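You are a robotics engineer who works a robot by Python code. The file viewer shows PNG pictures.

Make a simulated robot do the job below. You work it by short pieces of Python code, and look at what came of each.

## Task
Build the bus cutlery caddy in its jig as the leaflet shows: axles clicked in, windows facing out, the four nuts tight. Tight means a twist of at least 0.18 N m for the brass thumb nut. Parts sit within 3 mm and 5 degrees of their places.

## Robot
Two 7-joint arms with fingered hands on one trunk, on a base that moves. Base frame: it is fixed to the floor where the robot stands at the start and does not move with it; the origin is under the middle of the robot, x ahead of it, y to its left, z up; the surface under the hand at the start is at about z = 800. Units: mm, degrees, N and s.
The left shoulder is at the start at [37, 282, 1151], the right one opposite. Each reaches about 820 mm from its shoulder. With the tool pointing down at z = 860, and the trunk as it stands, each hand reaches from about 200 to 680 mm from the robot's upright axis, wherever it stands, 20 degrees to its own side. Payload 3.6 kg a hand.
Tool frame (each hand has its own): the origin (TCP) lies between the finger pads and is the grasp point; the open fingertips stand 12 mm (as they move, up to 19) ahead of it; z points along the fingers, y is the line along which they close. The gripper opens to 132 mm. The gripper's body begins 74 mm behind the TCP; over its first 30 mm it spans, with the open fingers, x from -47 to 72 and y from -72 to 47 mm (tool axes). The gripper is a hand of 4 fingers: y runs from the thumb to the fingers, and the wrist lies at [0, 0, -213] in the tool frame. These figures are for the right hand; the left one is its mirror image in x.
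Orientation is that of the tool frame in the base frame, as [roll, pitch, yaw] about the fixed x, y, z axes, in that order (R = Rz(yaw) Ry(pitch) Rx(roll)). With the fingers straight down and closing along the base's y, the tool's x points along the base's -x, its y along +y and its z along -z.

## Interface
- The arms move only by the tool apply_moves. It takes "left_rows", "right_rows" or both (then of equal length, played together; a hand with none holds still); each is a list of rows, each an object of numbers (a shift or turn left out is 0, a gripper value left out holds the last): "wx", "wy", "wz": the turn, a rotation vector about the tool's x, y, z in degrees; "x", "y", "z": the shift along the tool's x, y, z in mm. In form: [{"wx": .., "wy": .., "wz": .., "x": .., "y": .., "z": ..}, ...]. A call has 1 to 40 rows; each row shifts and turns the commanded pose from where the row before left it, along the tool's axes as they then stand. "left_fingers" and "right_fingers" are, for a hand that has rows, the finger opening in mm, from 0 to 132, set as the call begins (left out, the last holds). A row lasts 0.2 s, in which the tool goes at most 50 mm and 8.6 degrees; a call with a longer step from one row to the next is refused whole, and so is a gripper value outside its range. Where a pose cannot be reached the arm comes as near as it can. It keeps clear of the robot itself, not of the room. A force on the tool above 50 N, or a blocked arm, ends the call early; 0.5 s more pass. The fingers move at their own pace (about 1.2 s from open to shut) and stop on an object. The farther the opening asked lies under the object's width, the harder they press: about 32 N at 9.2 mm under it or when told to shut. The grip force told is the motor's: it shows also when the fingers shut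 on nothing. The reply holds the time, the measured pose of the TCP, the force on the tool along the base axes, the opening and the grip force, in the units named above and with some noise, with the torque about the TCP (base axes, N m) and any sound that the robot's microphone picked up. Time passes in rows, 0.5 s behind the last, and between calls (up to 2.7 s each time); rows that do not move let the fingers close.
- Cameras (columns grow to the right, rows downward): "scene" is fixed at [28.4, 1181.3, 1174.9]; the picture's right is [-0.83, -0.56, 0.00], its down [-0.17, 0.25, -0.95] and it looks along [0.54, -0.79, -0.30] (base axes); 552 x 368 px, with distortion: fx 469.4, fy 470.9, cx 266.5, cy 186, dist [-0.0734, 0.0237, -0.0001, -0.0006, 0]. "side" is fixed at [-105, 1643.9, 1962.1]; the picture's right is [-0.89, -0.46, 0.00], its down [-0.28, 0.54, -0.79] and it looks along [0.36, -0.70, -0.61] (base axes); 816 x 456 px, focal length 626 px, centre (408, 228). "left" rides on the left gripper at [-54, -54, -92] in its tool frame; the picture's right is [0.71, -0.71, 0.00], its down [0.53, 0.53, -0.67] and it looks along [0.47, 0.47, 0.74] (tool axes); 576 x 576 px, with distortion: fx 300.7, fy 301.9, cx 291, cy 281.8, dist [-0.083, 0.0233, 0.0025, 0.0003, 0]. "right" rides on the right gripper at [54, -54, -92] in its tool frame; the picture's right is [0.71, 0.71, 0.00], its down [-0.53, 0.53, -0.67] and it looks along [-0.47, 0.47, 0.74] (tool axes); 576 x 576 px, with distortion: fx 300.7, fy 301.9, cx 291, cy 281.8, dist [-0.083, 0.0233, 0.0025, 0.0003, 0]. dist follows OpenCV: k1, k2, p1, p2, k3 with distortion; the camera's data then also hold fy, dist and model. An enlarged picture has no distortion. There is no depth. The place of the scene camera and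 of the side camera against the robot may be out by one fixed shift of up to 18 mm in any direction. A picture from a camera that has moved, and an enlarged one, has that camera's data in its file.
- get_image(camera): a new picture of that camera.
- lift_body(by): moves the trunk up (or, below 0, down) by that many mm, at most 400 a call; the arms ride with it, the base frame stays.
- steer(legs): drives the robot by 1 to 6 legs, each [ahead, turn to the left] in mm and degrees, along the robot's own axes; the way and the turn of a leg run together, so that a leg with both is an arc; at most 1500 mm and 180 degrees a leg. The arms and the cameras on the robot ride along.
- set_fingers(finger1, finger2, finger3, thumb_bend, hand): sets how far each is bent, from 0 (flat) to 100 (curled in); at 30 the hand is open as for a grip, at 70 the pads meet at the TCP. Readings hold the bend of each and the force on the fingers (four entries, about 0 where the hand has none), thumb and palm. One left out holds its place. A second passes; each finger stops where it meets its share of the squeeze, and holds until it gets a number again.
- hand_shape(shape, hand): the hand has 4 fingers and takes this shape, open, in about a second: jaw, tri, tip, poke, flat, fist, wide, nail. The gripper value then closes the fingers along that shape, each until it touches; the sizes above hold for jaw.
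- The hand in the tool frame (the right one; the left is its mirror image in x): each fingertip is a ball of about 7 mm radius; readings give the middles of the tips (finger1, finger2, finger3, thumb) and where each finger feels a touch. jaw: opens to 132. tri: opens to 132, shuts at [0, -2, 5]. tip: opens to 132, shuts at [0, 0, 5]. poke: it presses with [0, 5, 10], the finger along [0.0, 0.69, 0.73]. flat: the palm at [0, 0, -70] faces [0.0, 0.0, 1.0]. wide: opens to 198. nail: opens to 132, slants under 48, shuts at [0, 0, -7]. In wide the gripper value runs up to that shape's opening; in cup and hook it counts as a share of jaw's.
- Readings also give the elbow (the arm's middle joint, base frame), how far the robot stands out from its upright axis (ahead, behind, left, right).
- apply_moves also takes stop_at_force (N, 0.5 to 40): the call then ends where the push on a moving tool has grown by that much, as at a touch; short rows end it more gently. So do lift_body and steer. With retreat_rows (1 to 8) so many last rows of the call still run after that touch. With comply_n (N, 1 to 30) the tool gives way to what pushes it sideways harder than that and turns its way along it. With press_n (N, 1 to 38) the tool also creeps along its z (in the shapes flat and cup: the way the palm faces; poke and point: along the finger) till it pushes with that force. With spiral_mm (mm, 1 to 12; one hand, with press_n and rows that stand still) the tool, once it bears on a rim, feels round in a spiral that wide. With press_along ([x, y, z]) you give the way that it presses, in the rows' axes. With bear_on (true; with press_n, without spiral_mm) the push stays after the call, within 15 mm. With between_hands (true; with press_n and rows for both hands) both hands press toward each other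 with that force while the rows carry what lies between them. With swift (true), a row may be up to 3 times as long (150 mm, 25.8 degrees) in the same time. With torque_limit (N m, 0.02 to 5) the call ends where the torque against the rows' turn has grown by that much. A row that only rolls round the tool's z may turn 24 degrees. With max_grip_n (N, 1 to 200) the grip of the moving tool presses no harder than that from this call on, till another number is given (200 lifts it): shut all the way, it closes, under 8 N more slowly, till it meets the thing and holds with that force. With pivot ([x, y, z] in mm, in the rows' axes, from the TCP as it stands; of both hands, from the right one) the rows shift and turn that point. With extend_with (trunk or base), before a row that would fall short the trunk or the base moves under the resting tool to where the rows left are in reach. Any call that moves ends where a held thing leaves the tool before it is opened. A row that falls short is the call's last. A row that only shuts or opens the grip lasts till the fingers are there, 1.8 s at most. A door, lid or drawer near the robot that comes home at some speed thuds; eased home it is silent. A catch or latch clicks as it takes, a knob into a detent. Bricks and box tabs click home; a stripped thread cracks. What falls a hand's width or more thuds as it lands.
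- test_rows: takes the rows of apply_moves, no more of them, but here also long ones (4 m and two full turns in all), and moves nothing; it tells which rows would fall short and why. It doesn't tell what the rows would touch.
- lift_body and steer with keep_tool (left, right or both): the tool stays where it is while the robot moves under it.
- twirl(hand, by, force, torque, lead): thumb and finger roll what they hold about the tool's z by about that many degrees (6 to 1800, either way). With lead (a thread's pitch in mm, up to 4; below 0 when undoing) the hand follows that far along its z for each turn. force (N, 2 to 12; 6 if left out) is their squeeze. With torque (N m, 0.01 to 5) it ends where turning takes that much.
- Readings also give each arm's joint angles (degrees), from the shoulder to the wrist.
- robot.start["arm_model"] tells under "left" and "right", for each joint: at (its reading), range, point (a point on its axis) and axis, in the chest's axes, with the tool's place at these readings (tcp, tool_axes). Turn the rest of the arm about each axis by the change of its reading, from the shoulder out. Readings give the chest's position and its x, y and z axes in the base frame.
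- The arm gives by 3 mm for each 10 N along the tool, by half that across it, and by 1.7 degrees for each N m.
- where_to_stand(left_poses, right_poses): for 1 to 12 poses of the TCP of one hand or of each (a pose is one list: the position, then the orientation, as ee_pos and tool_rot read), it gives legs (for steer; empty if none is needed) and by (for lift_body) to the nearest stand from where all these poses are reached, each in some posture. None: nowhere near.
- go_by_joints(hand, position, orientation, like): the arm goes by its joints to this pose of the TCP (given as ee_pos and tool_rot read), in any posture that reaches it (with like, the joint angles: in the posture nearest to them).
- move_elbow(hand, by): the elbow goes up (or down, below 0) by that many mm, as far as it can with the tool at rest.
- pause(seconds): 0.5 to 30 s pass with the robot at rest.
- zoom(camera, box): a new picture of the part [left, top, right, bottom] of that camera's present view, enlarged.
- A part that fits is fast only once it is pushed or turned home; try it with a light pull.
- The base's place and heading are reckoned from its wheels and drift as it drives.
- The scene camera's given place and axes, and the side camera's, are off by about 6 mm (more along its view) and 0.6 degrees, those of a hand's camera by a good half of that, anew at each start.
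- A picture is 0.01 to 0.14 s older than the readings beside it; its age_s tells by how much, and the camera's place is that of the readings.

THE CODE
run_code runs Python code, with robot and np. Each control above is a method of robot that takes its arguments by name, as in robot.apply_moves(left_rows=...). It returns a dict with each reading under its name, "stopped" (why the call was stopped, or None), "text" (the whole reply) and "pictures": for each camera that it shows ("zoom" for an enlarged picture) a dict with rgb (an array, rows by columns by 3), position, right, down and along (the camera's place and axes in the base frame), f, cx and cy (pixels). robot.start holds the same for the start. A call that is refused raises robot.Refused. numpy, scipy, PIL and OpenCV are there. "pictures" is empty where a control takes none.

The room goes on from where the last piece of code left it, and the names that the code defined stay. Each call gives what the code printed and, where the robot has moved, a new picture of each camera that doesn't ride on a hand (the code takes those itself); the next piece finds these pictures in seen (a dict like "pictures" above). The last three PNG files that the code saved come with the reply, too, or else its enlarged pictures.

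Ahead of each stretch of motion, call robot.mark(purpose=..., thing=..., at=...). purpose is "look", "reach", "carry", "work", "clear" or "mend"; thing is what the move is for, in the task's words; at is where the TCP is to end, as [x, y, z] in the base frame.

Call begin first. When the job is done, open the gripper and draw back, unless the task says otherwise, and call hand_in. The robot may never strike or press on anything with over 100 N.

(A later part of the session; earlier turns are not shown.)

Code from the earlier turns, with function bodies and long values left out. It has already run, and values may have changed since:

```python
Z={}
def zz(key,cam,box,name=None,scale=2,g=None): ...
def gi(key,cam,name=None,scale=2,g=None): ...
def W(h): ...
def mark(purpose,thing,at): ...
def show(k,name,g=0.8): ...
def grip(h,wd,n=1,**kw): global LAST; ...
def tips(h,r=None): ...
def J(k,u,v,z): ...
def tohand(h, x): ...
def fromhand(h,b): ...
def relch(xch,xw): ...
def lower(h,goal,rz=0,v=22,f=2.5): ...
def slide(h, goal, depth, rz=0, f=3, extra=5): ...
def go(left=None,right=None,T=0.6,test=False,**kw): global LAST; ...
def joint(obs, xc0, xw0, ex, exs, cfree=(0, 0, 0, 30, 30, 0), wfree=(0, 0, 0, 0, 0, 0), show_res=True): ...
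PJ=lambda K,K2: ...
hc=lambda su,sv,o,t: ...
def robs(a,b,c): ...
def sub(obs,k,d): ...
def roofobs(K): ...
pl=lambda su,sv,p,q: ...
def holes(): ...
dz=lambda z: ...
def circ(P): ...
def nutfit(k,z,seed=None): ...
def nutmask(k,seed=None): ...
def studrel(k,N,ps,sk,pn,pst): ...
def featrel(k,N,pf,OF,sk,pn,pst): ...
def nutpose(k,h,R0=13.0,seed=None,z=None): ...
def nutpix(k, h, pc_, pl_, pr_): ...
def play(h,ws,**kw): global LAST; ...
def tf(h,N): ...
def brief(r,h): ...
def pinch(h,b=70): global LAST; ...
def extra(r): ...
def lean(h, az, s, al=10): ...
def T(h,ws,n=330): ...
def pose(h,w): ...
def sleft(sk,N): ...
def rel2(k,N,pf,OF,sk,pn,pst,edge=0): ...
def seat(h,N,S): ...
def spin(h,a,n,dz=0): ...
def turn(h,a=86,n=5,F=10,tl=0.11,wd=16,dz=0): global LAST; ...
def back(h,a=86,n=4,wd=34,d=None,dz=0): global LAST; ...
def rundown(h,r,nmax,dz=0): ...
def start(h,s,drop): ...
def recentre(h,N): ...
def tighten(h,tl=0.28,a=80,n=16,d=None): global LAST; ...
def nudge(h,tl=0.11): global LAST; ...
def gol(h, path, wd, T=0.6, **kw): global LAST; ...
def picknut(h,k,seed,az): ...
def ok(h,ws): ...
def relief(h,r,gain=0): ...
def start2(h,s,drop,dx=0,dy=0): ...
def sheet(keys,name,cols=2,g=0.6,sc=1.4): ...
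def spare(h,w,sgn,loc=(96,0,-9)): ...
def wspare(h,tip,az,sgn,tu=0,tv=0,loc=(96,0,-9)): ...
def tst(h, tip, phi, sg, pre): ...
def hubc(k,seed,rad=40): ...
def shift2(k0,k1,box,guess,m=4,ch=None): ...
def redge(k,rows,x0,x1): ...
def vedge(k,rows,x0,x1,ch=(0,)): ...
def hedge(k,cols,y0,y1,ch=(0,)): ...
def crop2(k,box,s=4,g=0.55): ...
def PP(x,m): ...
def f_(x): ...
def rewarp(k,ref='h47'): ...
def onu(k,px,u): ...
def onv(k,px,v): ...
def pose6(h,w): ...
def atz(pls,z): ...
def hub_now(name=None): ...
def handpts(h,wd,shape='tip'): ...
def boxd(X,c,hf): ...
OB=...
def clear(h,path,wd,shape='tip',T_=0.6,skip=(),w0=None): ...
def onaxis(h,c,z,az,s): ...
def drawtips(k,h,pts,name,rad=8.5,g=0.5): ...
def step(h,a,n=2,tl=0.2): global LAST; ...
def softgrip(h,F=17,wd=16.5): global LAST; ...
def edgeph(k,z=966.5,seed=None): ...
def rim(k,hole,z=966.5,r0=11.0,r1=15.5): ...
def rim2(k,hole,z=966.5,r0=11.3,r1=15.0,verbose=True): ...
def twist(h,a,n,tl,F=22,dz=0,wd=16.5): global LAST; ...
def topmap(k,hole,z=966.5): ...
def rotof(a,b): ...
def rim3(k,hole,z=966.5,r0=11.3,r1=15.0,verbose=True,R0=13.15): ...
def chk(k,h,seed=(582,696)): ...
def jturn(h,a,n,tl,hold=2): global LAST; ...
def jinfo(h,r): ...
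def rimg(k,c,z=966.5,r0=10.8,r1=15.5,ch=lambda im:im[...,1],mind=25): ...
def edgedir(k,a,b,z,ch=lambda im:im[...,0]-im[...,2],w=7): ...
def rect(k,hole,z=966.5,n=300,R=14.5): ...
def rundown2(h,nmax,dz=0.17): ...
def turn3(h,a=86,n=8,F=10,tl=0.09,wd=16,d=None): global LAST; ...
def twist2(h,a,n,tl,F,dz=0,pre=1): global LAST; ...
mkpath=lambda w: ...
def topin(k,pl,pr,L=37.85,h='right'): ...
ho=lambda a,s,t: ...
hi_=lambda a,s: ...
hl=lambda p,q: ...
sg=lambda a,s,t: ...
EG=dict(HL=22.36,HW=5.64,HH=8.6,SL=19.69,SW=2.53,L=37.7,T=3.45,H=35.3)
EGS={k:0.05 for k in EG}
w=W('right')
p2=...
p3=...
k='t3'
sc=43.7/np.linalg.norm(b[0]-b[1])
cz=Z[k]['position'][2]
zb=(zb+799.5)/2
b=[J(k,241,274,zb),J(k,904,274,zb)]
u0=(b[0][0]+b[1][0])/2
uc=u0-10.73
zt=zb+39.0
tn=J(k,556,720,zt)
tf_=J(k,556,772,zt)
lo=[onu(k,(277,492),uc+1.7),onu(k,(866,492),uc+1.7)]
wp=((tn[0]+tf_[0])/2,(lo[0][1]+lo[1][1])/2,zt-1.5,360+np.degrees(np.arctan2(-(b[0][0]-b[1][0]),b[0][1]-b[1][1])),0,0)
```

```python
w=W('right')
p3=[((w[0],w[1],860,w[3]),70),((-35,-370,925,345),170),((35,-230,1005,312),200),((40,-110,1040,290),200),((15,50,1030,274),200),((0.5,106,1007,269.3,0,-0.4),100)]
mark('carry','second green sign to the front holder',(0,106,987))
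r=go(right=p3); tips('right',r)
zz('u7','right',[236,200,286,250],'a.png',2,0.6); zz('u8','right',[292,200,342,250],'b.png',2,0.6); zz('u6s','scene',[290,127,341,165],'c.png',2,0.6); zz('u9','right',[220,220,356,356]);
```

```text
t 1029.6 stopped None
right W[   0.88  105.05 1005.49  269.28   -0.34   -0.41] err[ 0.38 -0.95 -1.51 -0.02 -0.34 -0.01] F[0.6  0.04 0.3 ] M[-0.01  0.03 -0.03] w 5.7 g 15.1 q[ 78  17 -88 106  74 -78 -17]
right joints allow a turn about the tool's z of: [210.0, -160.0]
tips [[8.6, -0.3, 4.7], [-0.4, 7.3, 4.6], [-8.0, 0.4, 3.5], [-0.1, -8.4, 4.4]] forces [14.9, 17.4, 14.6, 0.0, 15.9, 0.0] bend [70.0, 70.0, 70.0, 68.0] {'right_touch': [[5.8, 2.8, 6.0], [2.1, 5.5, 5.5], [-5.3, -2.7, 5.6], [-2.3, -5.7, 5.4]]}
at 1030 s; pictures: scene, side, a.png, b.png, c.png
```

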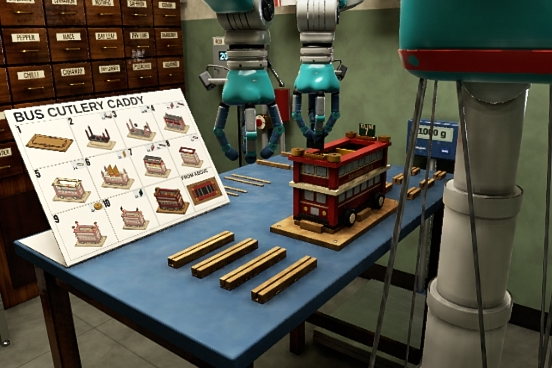

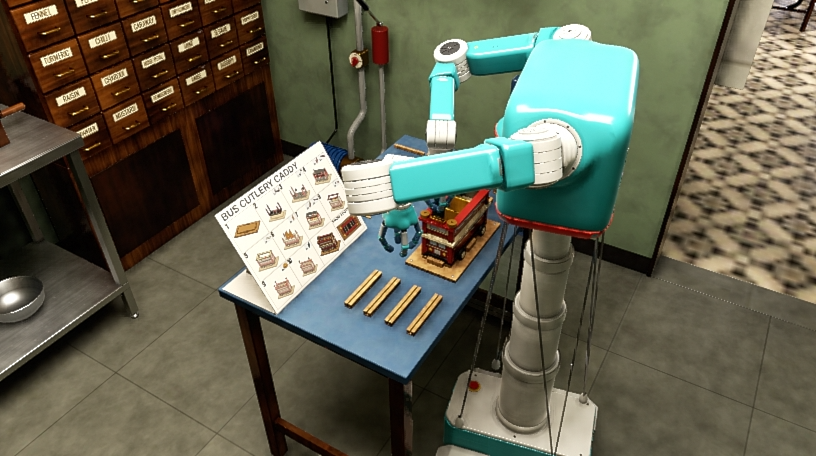

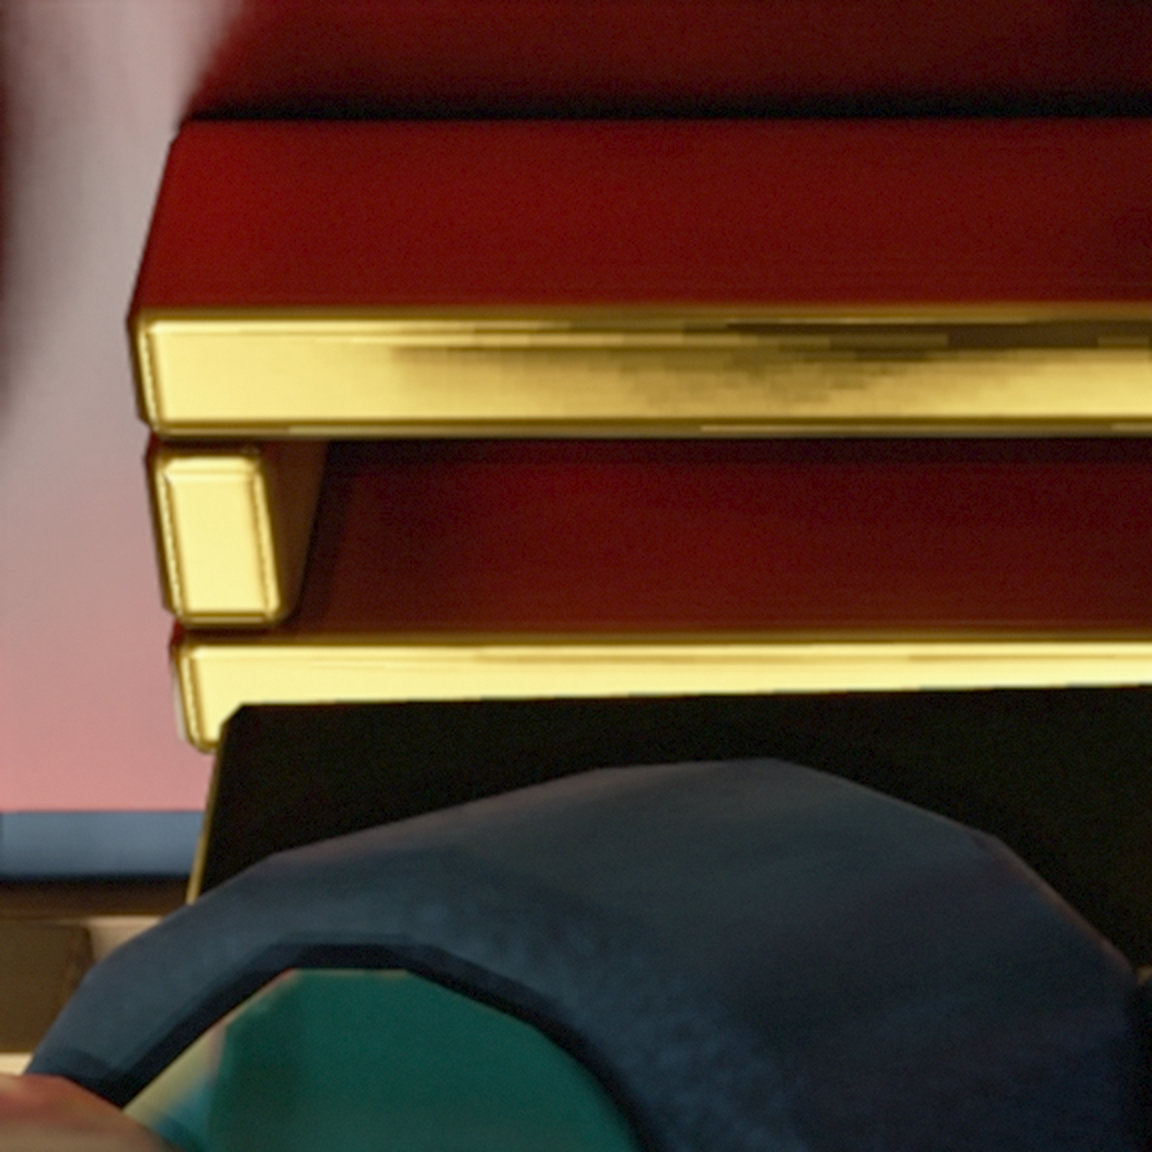

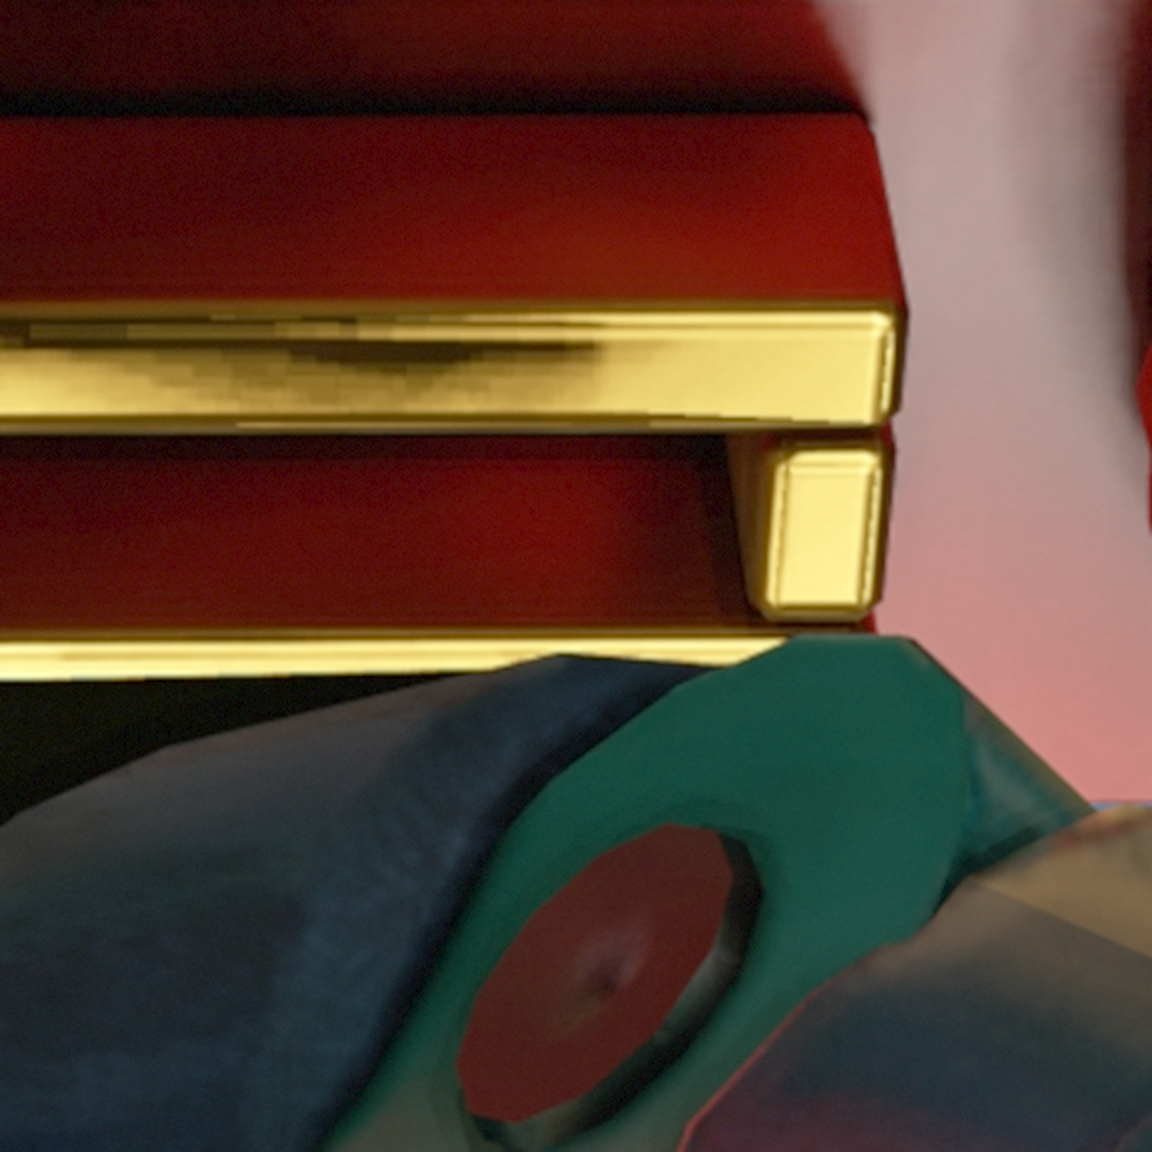

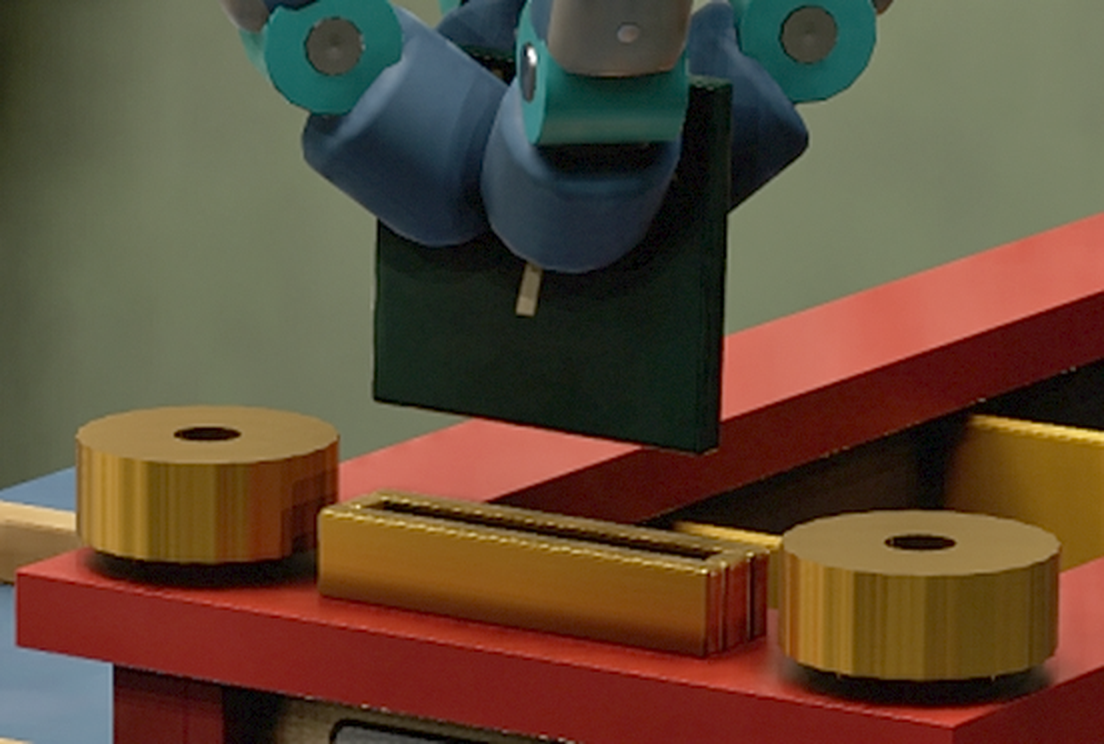

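```python
show('u9','a.png',0.55)
a,b,s='u7','u8','u6s'
def HSF(s): return [('c',s,(318,508),ho(1,1,1)),('c',s,(708,570),ho(-1,1,1)),('c',s,(768,550),ho(-1,-1,1)),('c',s,(317,596),ho(1,1,0)),('c',s,(707,658),ho(-1,1,0)),('c',s,(766,637),ho(-1,-1,0))]
obs=[('c',a,(126,313),ho(1,-1,1)),('c',b,(909,305),ho(-1,-1,1)),('c',a,(176,121),ho(1,-1,0)),('c',b,(868,114),ho(-1,-1,0)),
 ('c',a,(600,440),hl(hi_(1,-1),hi_(-1,-1))),('c',b,(400,435),hl(hi_(1,-1),hi_(-1,-1))),('c',a,(600,637),hl(hi_(1,1),hi_(-1,1))),('c',b,(400,632),hl(hi_(1,1),hi_(-1,1))),
 ('c',a,(277,545),hl(hi_(1,-1),hi_(1,1))),('c',b,(763,540),hl(hi_(-1,-1),hi_(-1,1))),('c',a,(184,753),ho(1,1,1)),
 ('w',a,(226,705),sg(1,-1,0)),('w',a,(188,900),hl(sg(1,-1,0),sg(1,-1,1))),('w',a,(1100,686),hl(sg(1,-1,0),sg(-1,-1,0))),('w',b,(400,674),hl(sg(1,-1,0),sg(-1,-1,0))),
 ('w',s,(372,401),sg(1,1,0)),('w',s,(702,456),sg(-1,1,0)),('w',s,(720,449),sg(-1,-1,0)),('w',s,(376,225),hl(sg(1,1,0),sg(1,1,1))),('w',s,(733,80),sg(-1,-1,1))]+HSF(s)
xch,xw=joint(obs,[0,106,962,0,0,0],[0,106,972,0,0,0],EG,EGS)
obsU=obs
```

```text
chassis [  0.96 106.04 963.18   0.01  -0.01  -0.55] part [  1.41 105.16 973.37   0.61  -0.81   0.14] {'HL': np.float64(22.37), 'HW': np.float64(5.61), 'HH': np.float64(8.63), 'SL': np.float64(19.68), 'SW': np.float64(2.51), 'L': np.float64(37.7), 'T': np.float64(3.44), 'H': np.float64(35.34)} off [ 0.44  1.26 -0.75]
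rel [ 0.46 -0.87 10.19  0.6  -0.79  0.7 ] sd [0.04 0.12 0.19 0.4  0.14 0.12]
[[0, 1], [-2, 1], [-1, 0], [2, 0], [-2], [0], [-2], [0], [0], [0], [1, 1], [0, 0], [0], [0], [0], [-1, 0], [-1, -2], [0, -1], [-1], [1, 3], [0, 2], [-1, 1], [1, -2], [1, 0], [-2, 1], [2, -1]]
at 1030 s; pictures: a.png
```

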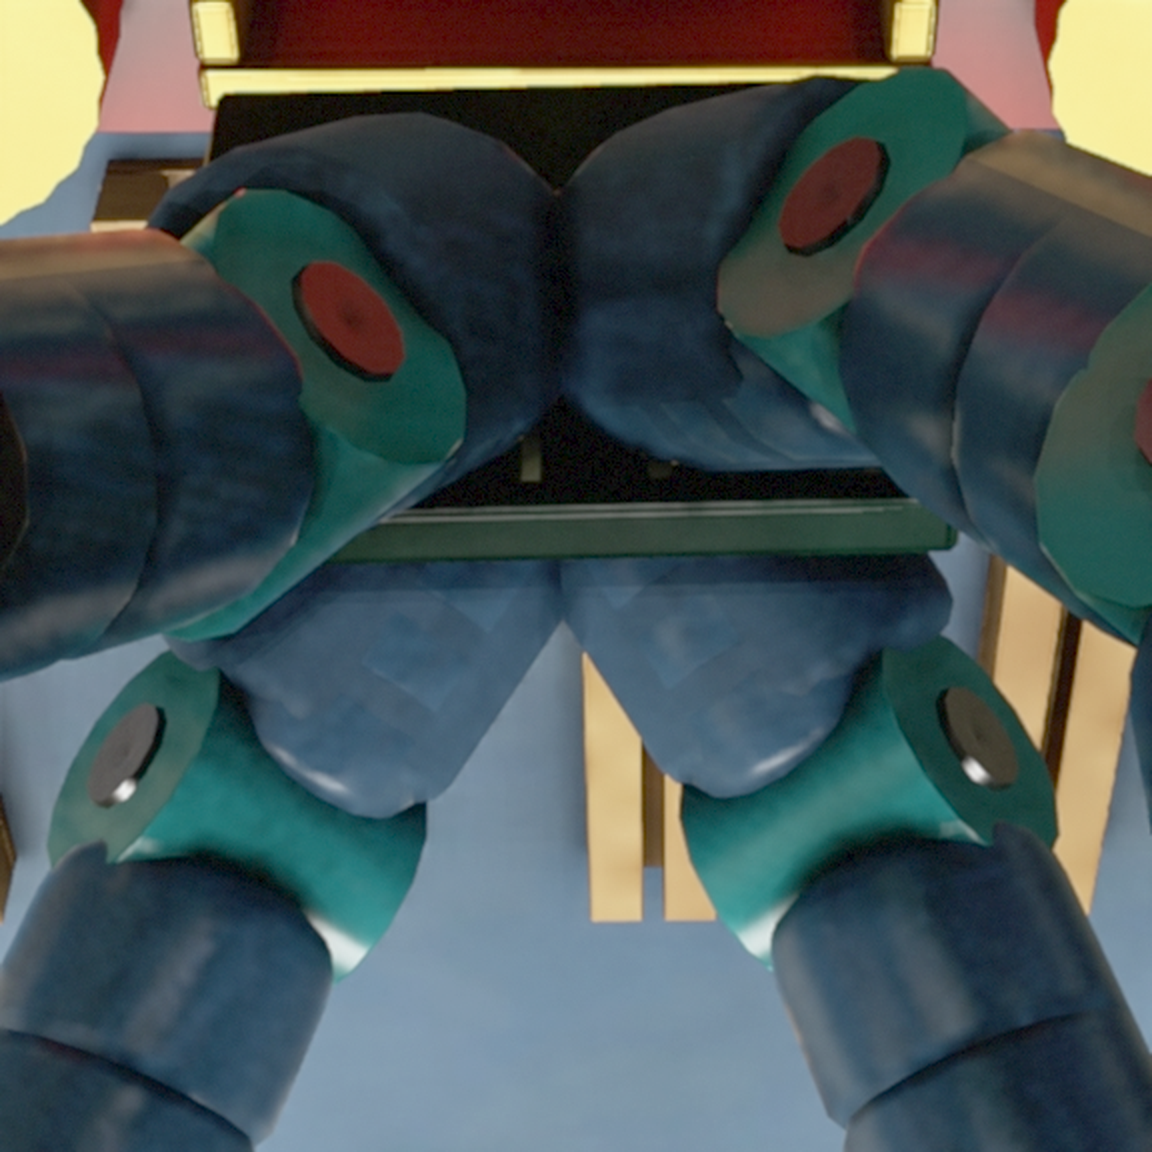

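```python
obs=obsU+[('w','u9',(955,549),sg(-1,1,1)),('w','u9',(420,508),hl(sg(1,-1,1),sg(-1,-1,1))),('w','u9',(900,498),hl(sg(1,-1,1),sg(-1,-1,1))),('w','u9',(345,563),hl(sg(1,1,1),sg(-1,1,1)))]
xch,xw=joint(obs,[0,106,962,0,0,0],[0,106,972,0,0,0],EG,EGS)
xch[3:5]=0; HB=tohand('right',xw)
r=lower('right',[0,0,2.0])
zz('v7','right',[236,208,286,258],'a.png',2,0.6); zz('v8','right',[292,208,342,258],'b.png',2,0.6); zz('v6s','scene',[290,127,341,165],'c.png',2,0.6)
```

```text
chassis [  0.96 105.97 963.28   0.01  -0.01  -0.55] part [  1.39 105.04 973.52  -0.05  -0.96   0.05] {'HL': np.float64(22.35), 'HW': np.float64(5.61), 'HH': np.float64(8.63), 'SL': np.float64(19.67), 'SW': np.float64(2.51), 'L': np.float64(37.71), 'T': np.float64(3.42), 'H': np.float64(35.36)} off [ 0.32  1.53 -0.8 ]
rel [ 0.44 -0.93 10.23 -0.06 -0.95  0.61] sd [0.03 0.1  0.15 0.12 0.11 0.1 ]
[[0, 1], [-2, 1], [-1, 0], [2, 0], [-2], [0], [-1], [0], [0], [-1], [0, 1], [-1, 0], [-1], [0], [0], [0, -1], [0, -2], [1, -1], [-1], [0, 3], [0, 2], [-1, 1], [1, -2], [1, 0], [-2, 1], [2, -1], [0, 1], [-1], [-1], [0]]
move [ 0.11  0.9  -8.23 -0.61  0.96 -0.06]
t 1030.9 stopped None
right W[  2.03 107.11 998.63 268.24   0.85  -0.39] err[ 1.04  1.15  1.37 -0.44  0.24  0.07] F[ 0.11 -0.09  0.  ] M[-0.01  0.02  0.  ] w 5.7 g 14.5 q[ 77  17 -89 104  74 -77 -17]
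right joints allow a turn about the tool's z of: [210.0, -150.0]
at 1031 s; pictures: scene, side, a.png, b.png, c.png
```

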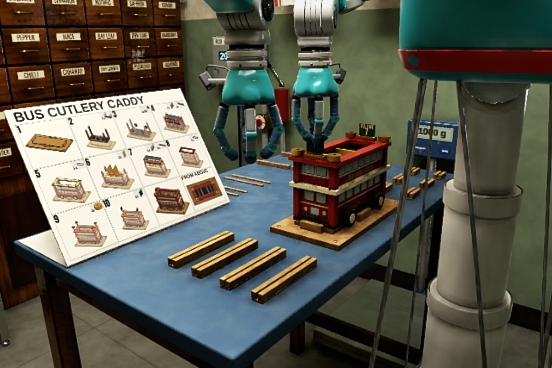

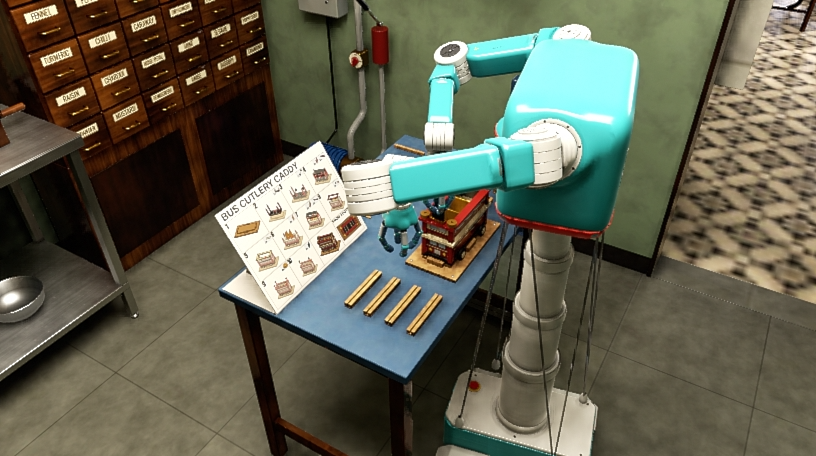

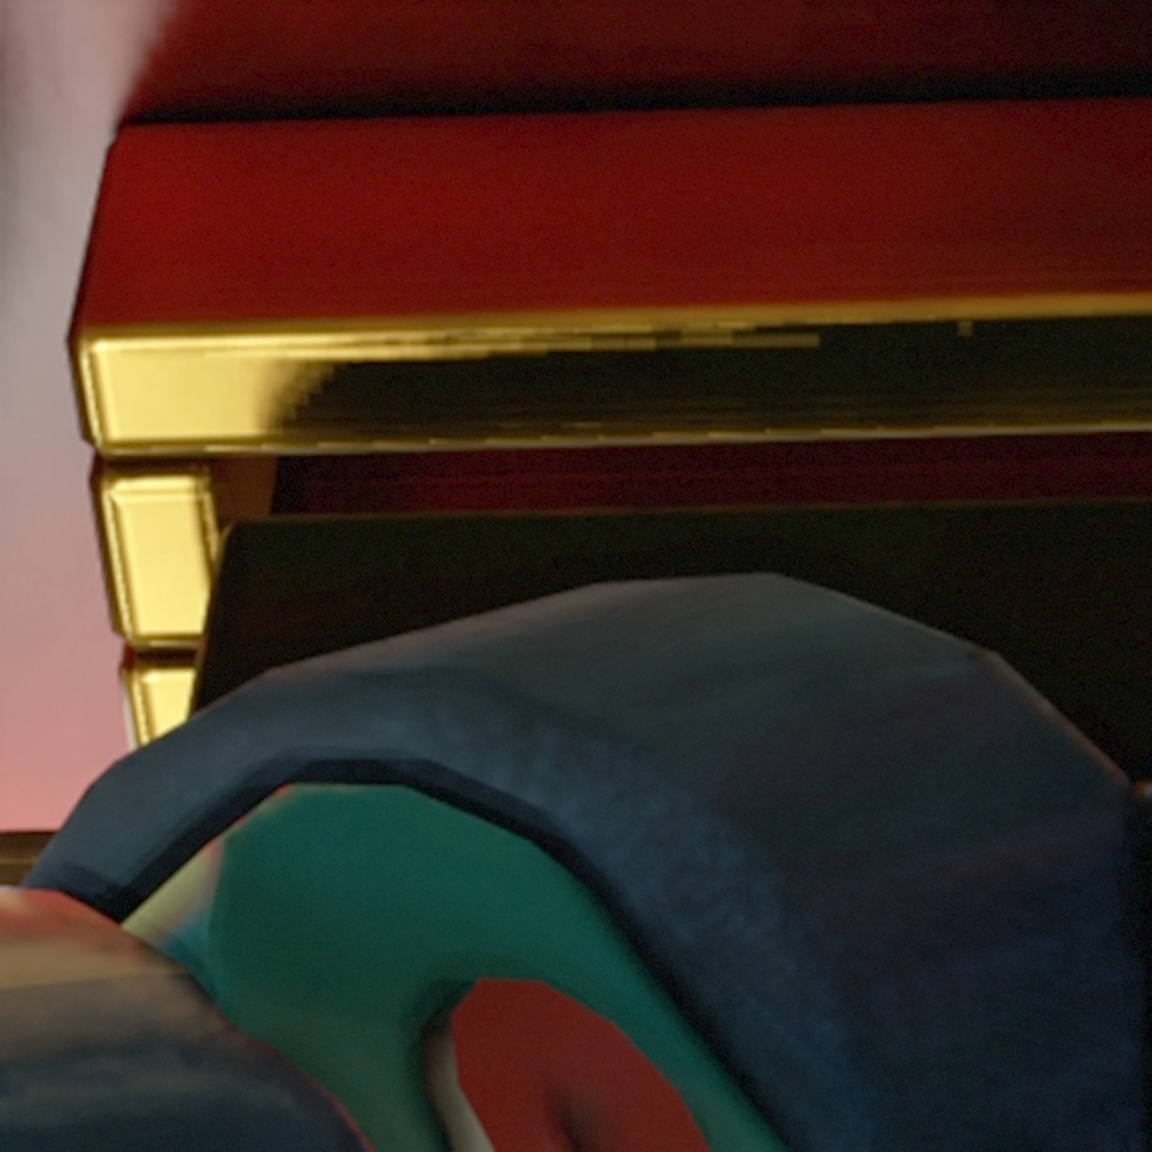

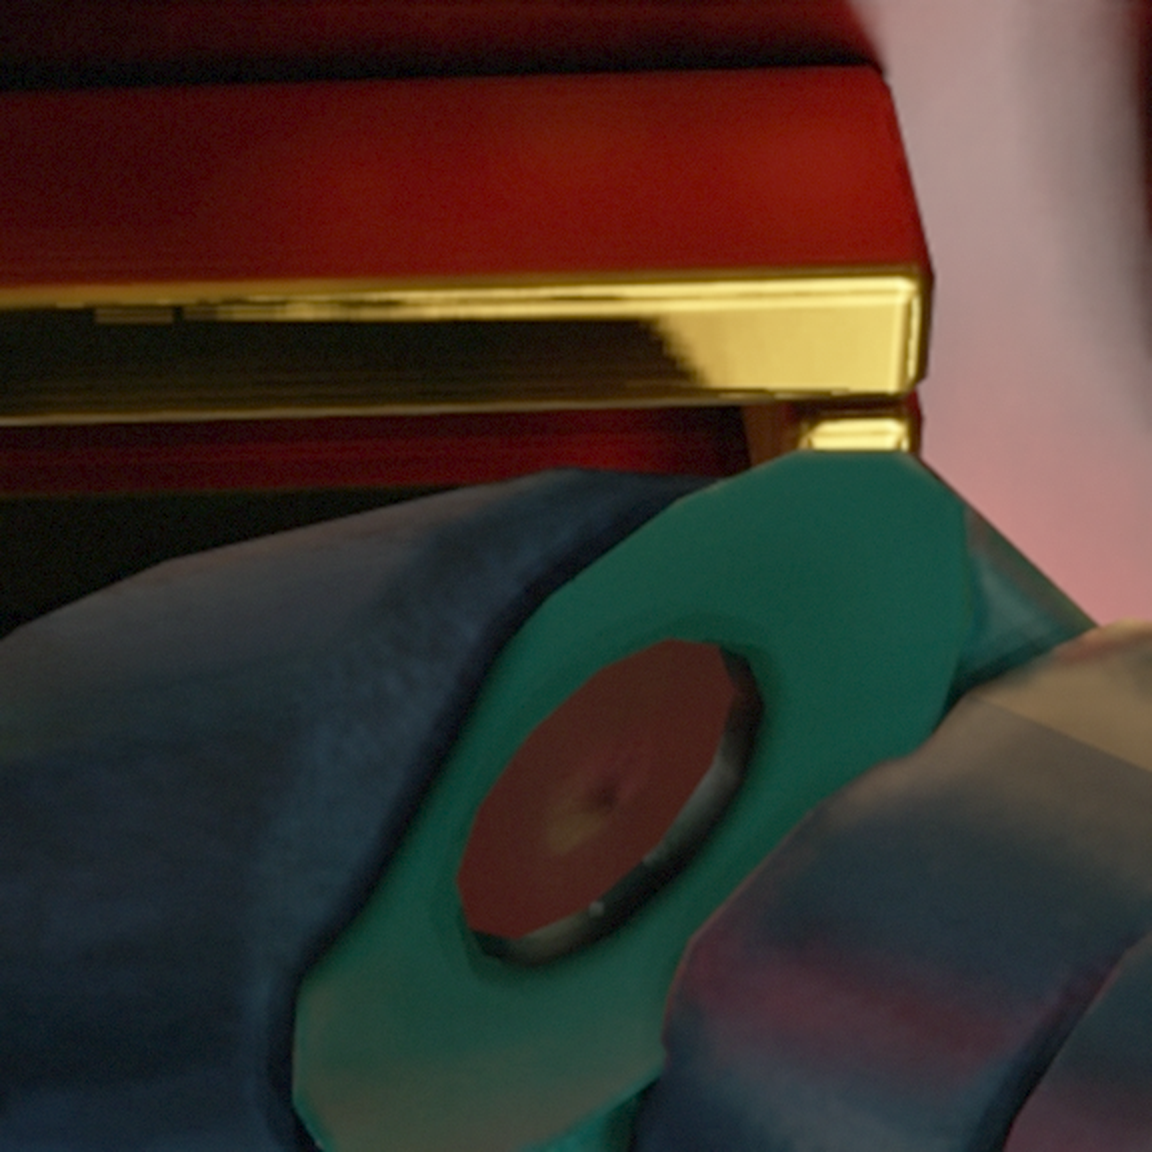

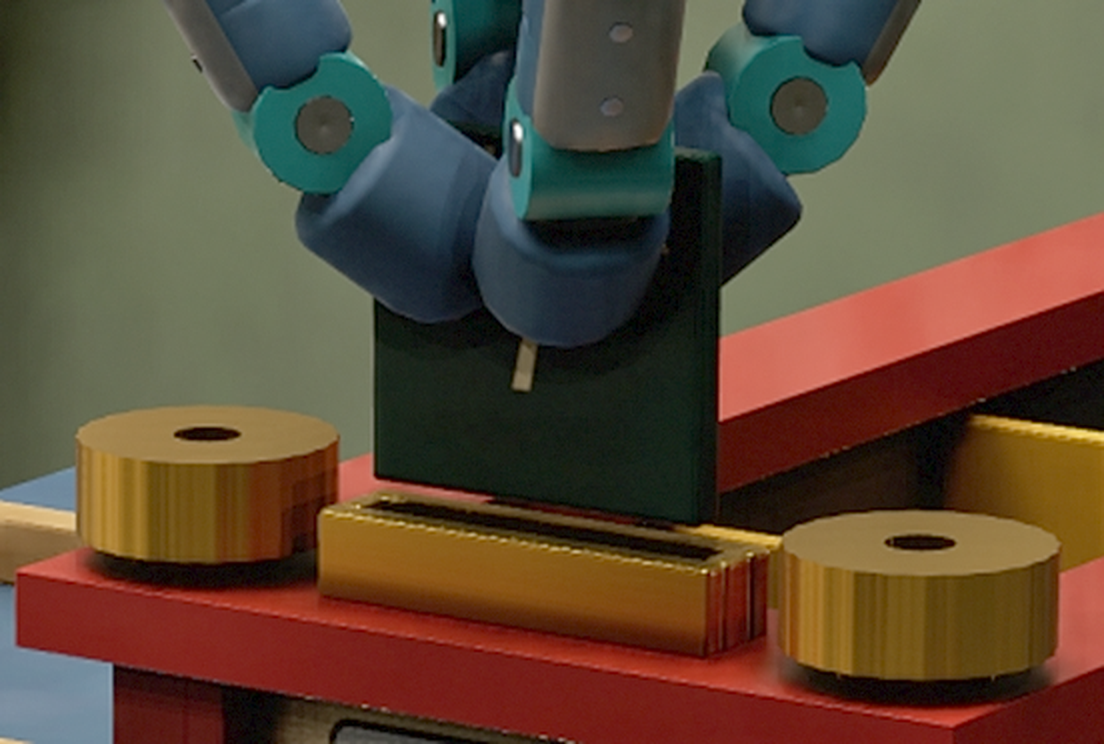

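```python
a,b,s='v7','v8','v6s'; xp=fromhand('right',HB)
obs=[('c',a,(67,330),ho(1,-1,1)),('c',b,(935,271),ho(-1,-1,1)),('c',a,(114,128),ho(1,-1,0)),('c',b,(883,66),ho(-1,-1,0)),
 ('c',a,(600,449),hl(hi_(1,-1),hi_(-1,-1))),('c',b,(400,417),hl(hi_(1,-1),hi_(-1,-1))),('c',a,(218,515),hl(hi_(1,-1),hi_(1,1))),('c',b,(797,440),hl(hi_(-1,-1),hi_(-1,1))),('c',a,(160,660),hl(hi_(1,1),hi_(-1,1))),
 ('w',a,(224,519),sg(1,-1,0)),('w',a,(187,716),hl(sg(1,-1,0),sg(1,-1,1))),('w',a,(1100,500),hl(sg(1,-1,0),sg(-1,-1,0))),('w',b,(400,486),hl(sg(1,-1,0),sg(-1,-1,0))),
 ('w',s,(374,479),sg(1,1,0)),('w',s,(701,527),sg(-1,1,0)),('w',s,(718,520),sg(-1,-1,0)),('w',s,(373,305),hl(sg(1,1,0),sg(1,1,1))),('w',s,(722,154),sg(-1,-1,1))]+HSF(s)
xch,xw=joint(obs,xch,xp,EG,EGS,wfree=(2,2,2,4,4,4)); print(xp.round(2))
xch[3:5]=0; HB=tohand('right',xw); d=relch(xch,xw)
if np.hypot(d[0],d[1])<1.6:
    r=slide('right',[0,0,min(d[2]-0.5,1.8)],8.6,f=2.5,extra=3); tips('right',r)
    zz('v9s','scene',[290,127,341,165],'c.png',2,0.6)
```

```text
chassis [  1.51 107.96 963.91   0.02  -0.01  -0.7 ] part [  1.85 107.02 966.7   -0.16   0.42  -0.86] {'HL': np.float64(22.34), 'HW': np.float64(5.62), 'HH': np.float64(8.57), 'SL': np.float64(19.76), 'SW': np.float64(2.49), 'L': np.float64(37.69), 'T': np.float64(3.43), 'H': np.float64(35.33)} off [-0.81  0.44 -1.17]
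rel [ 0.36 -0.93  2.8  -0.18  0.43 -0.16] sd [0.04 0.11 0.17 0.21 0.11 0.1 ]
[[1, 3], [-2, 0], [-1, -2], [2, 0], [-1], [0], [-1], [0], [0], [0, 0], [0], [0], [0], [-1, 0], [-1, -1], [1, -1], [0], [1, 2], [0, 2], [-1, 1], [1, -1], [1, -1], [-2, 1], [2, -2]]
[  1.87 107.08 966.65  -0.08   0.24  -0.99]
move [-0.58  0.85 -0.99  0.16 -0.42 -0.16]
t 1033.3 stopped stopped in row 9 (right hand): the force on the tool changed by as much as was asked; the commanded pose now lies on the row's line, as far along as the tool got
right W[  2.05 107.07 985.95 268.4    0.61  -0.62] err[ 0.59 -0.88  1.72  0.    0.17 -0.07] F[0.57 0.44 2.5 ] M[-0.02  0.03 -0.03] w 5.7 g 15.4 q[ 76  16 -90 104  72 -76 -17]
right joints allow a turn about the tool's z of: [210.0, -160.0]
stopped in row 9 (right hand): the force on the tool changed by as much as was asked; the commanded pose now lies on the row's line, as far along as the tool got
tips [[8.6, -0.3, 4.7], [-0.4, 7.3, 4.6], [-8.0, 0.4, 3.5], [-0.1, -8.4, 4.4]] forces [15.6, 17.9, 15.0, 0.0, 16.0, 0.1] bend [70.0, 70.0, 70.0, 68.0] {'right_touch': [[5.7, 3.1, 6.3], [1.6, 4.8, 4.5], [-5.2, -1.5, 4.8], [-1.8, -5.9, 5.3]]}
at 1033 s; pictures: scene, side, c.png
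```

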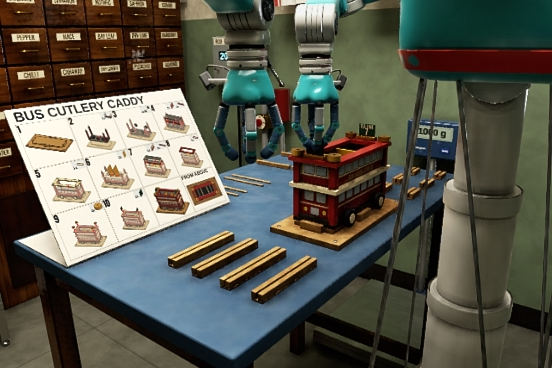

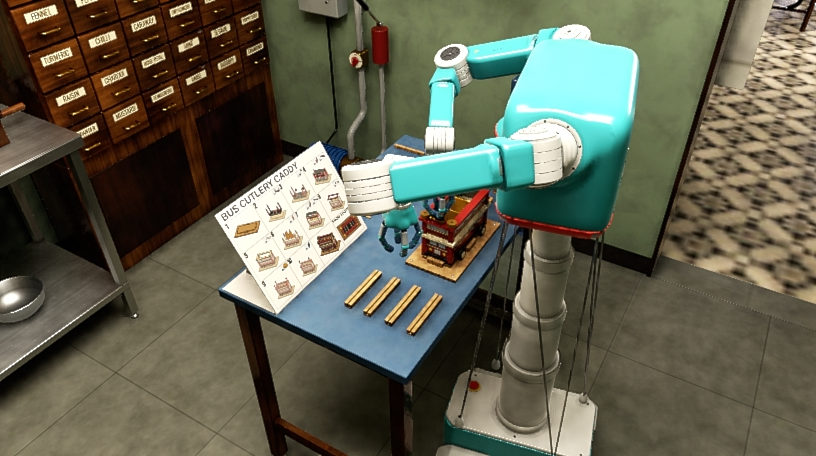

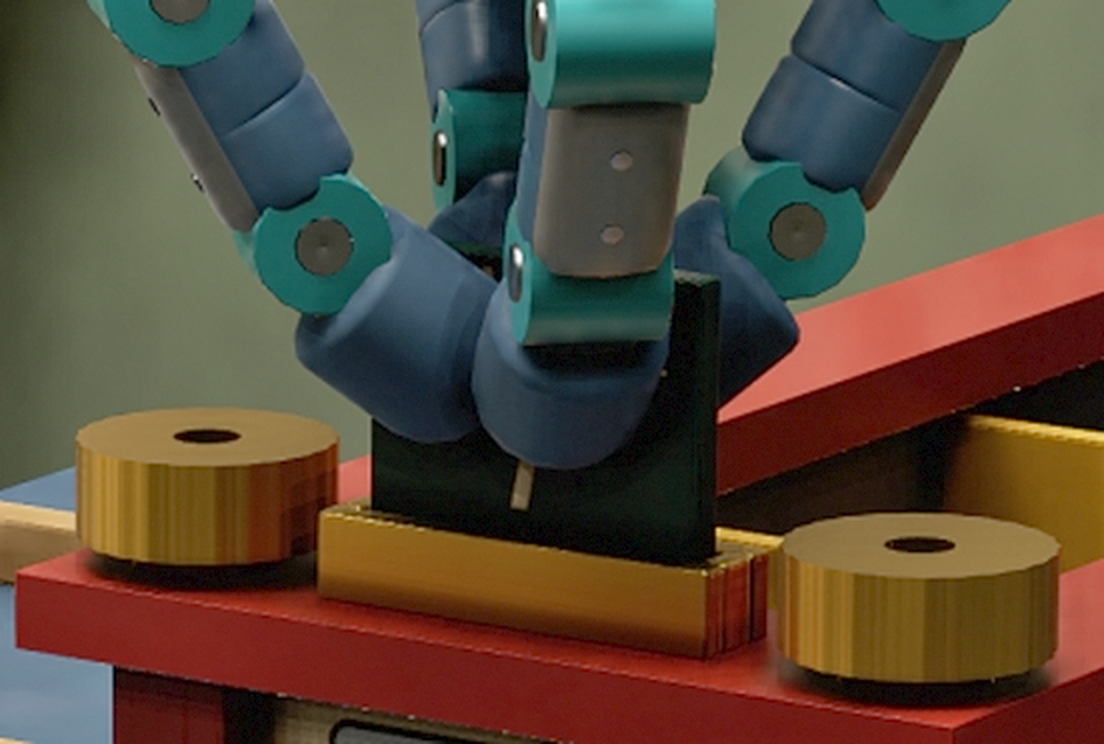

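```python
w=W('right')
p=[((w[0],w[1],w[2]+0.2,*w[3:]),0.6),((w[0],w[1],1022,w[3],0,0),65),((8,60,1050,270,0,0),130),((20,-45,1062,270,0,0),150)]
print(go(right=p,test=True))
mark('clear','second green sign',(20,-45,1062))
r=gol('right',p,26)
gi('w0','right','a.png',2,0.7); zz('w1','scene',[265,112,405,255],'b.png',2,0.7); zz('w2','side',[395,165,515,285],'c.png',2,0.7)
```

```text
14 rows
every row is in reach
True
t 1037.5 stopped None
right W[  19.52  -44.12 1062.26  270.37   -0.02   -0.1 ] err[-0.48  0.88  0.26  0.37 -0.02 -0.1 ] F[-0.43  0.47  0.  ] M[-0.02  0.03  0.02] w 27.3 g 0.0 q[ 77  48 -86 133  76 -79 -21]
right joints allow a turn about the tool's z of: [200.0, -150.0]
at 1038 s; pictures: scene, side, a.png, b.png, c.png
```

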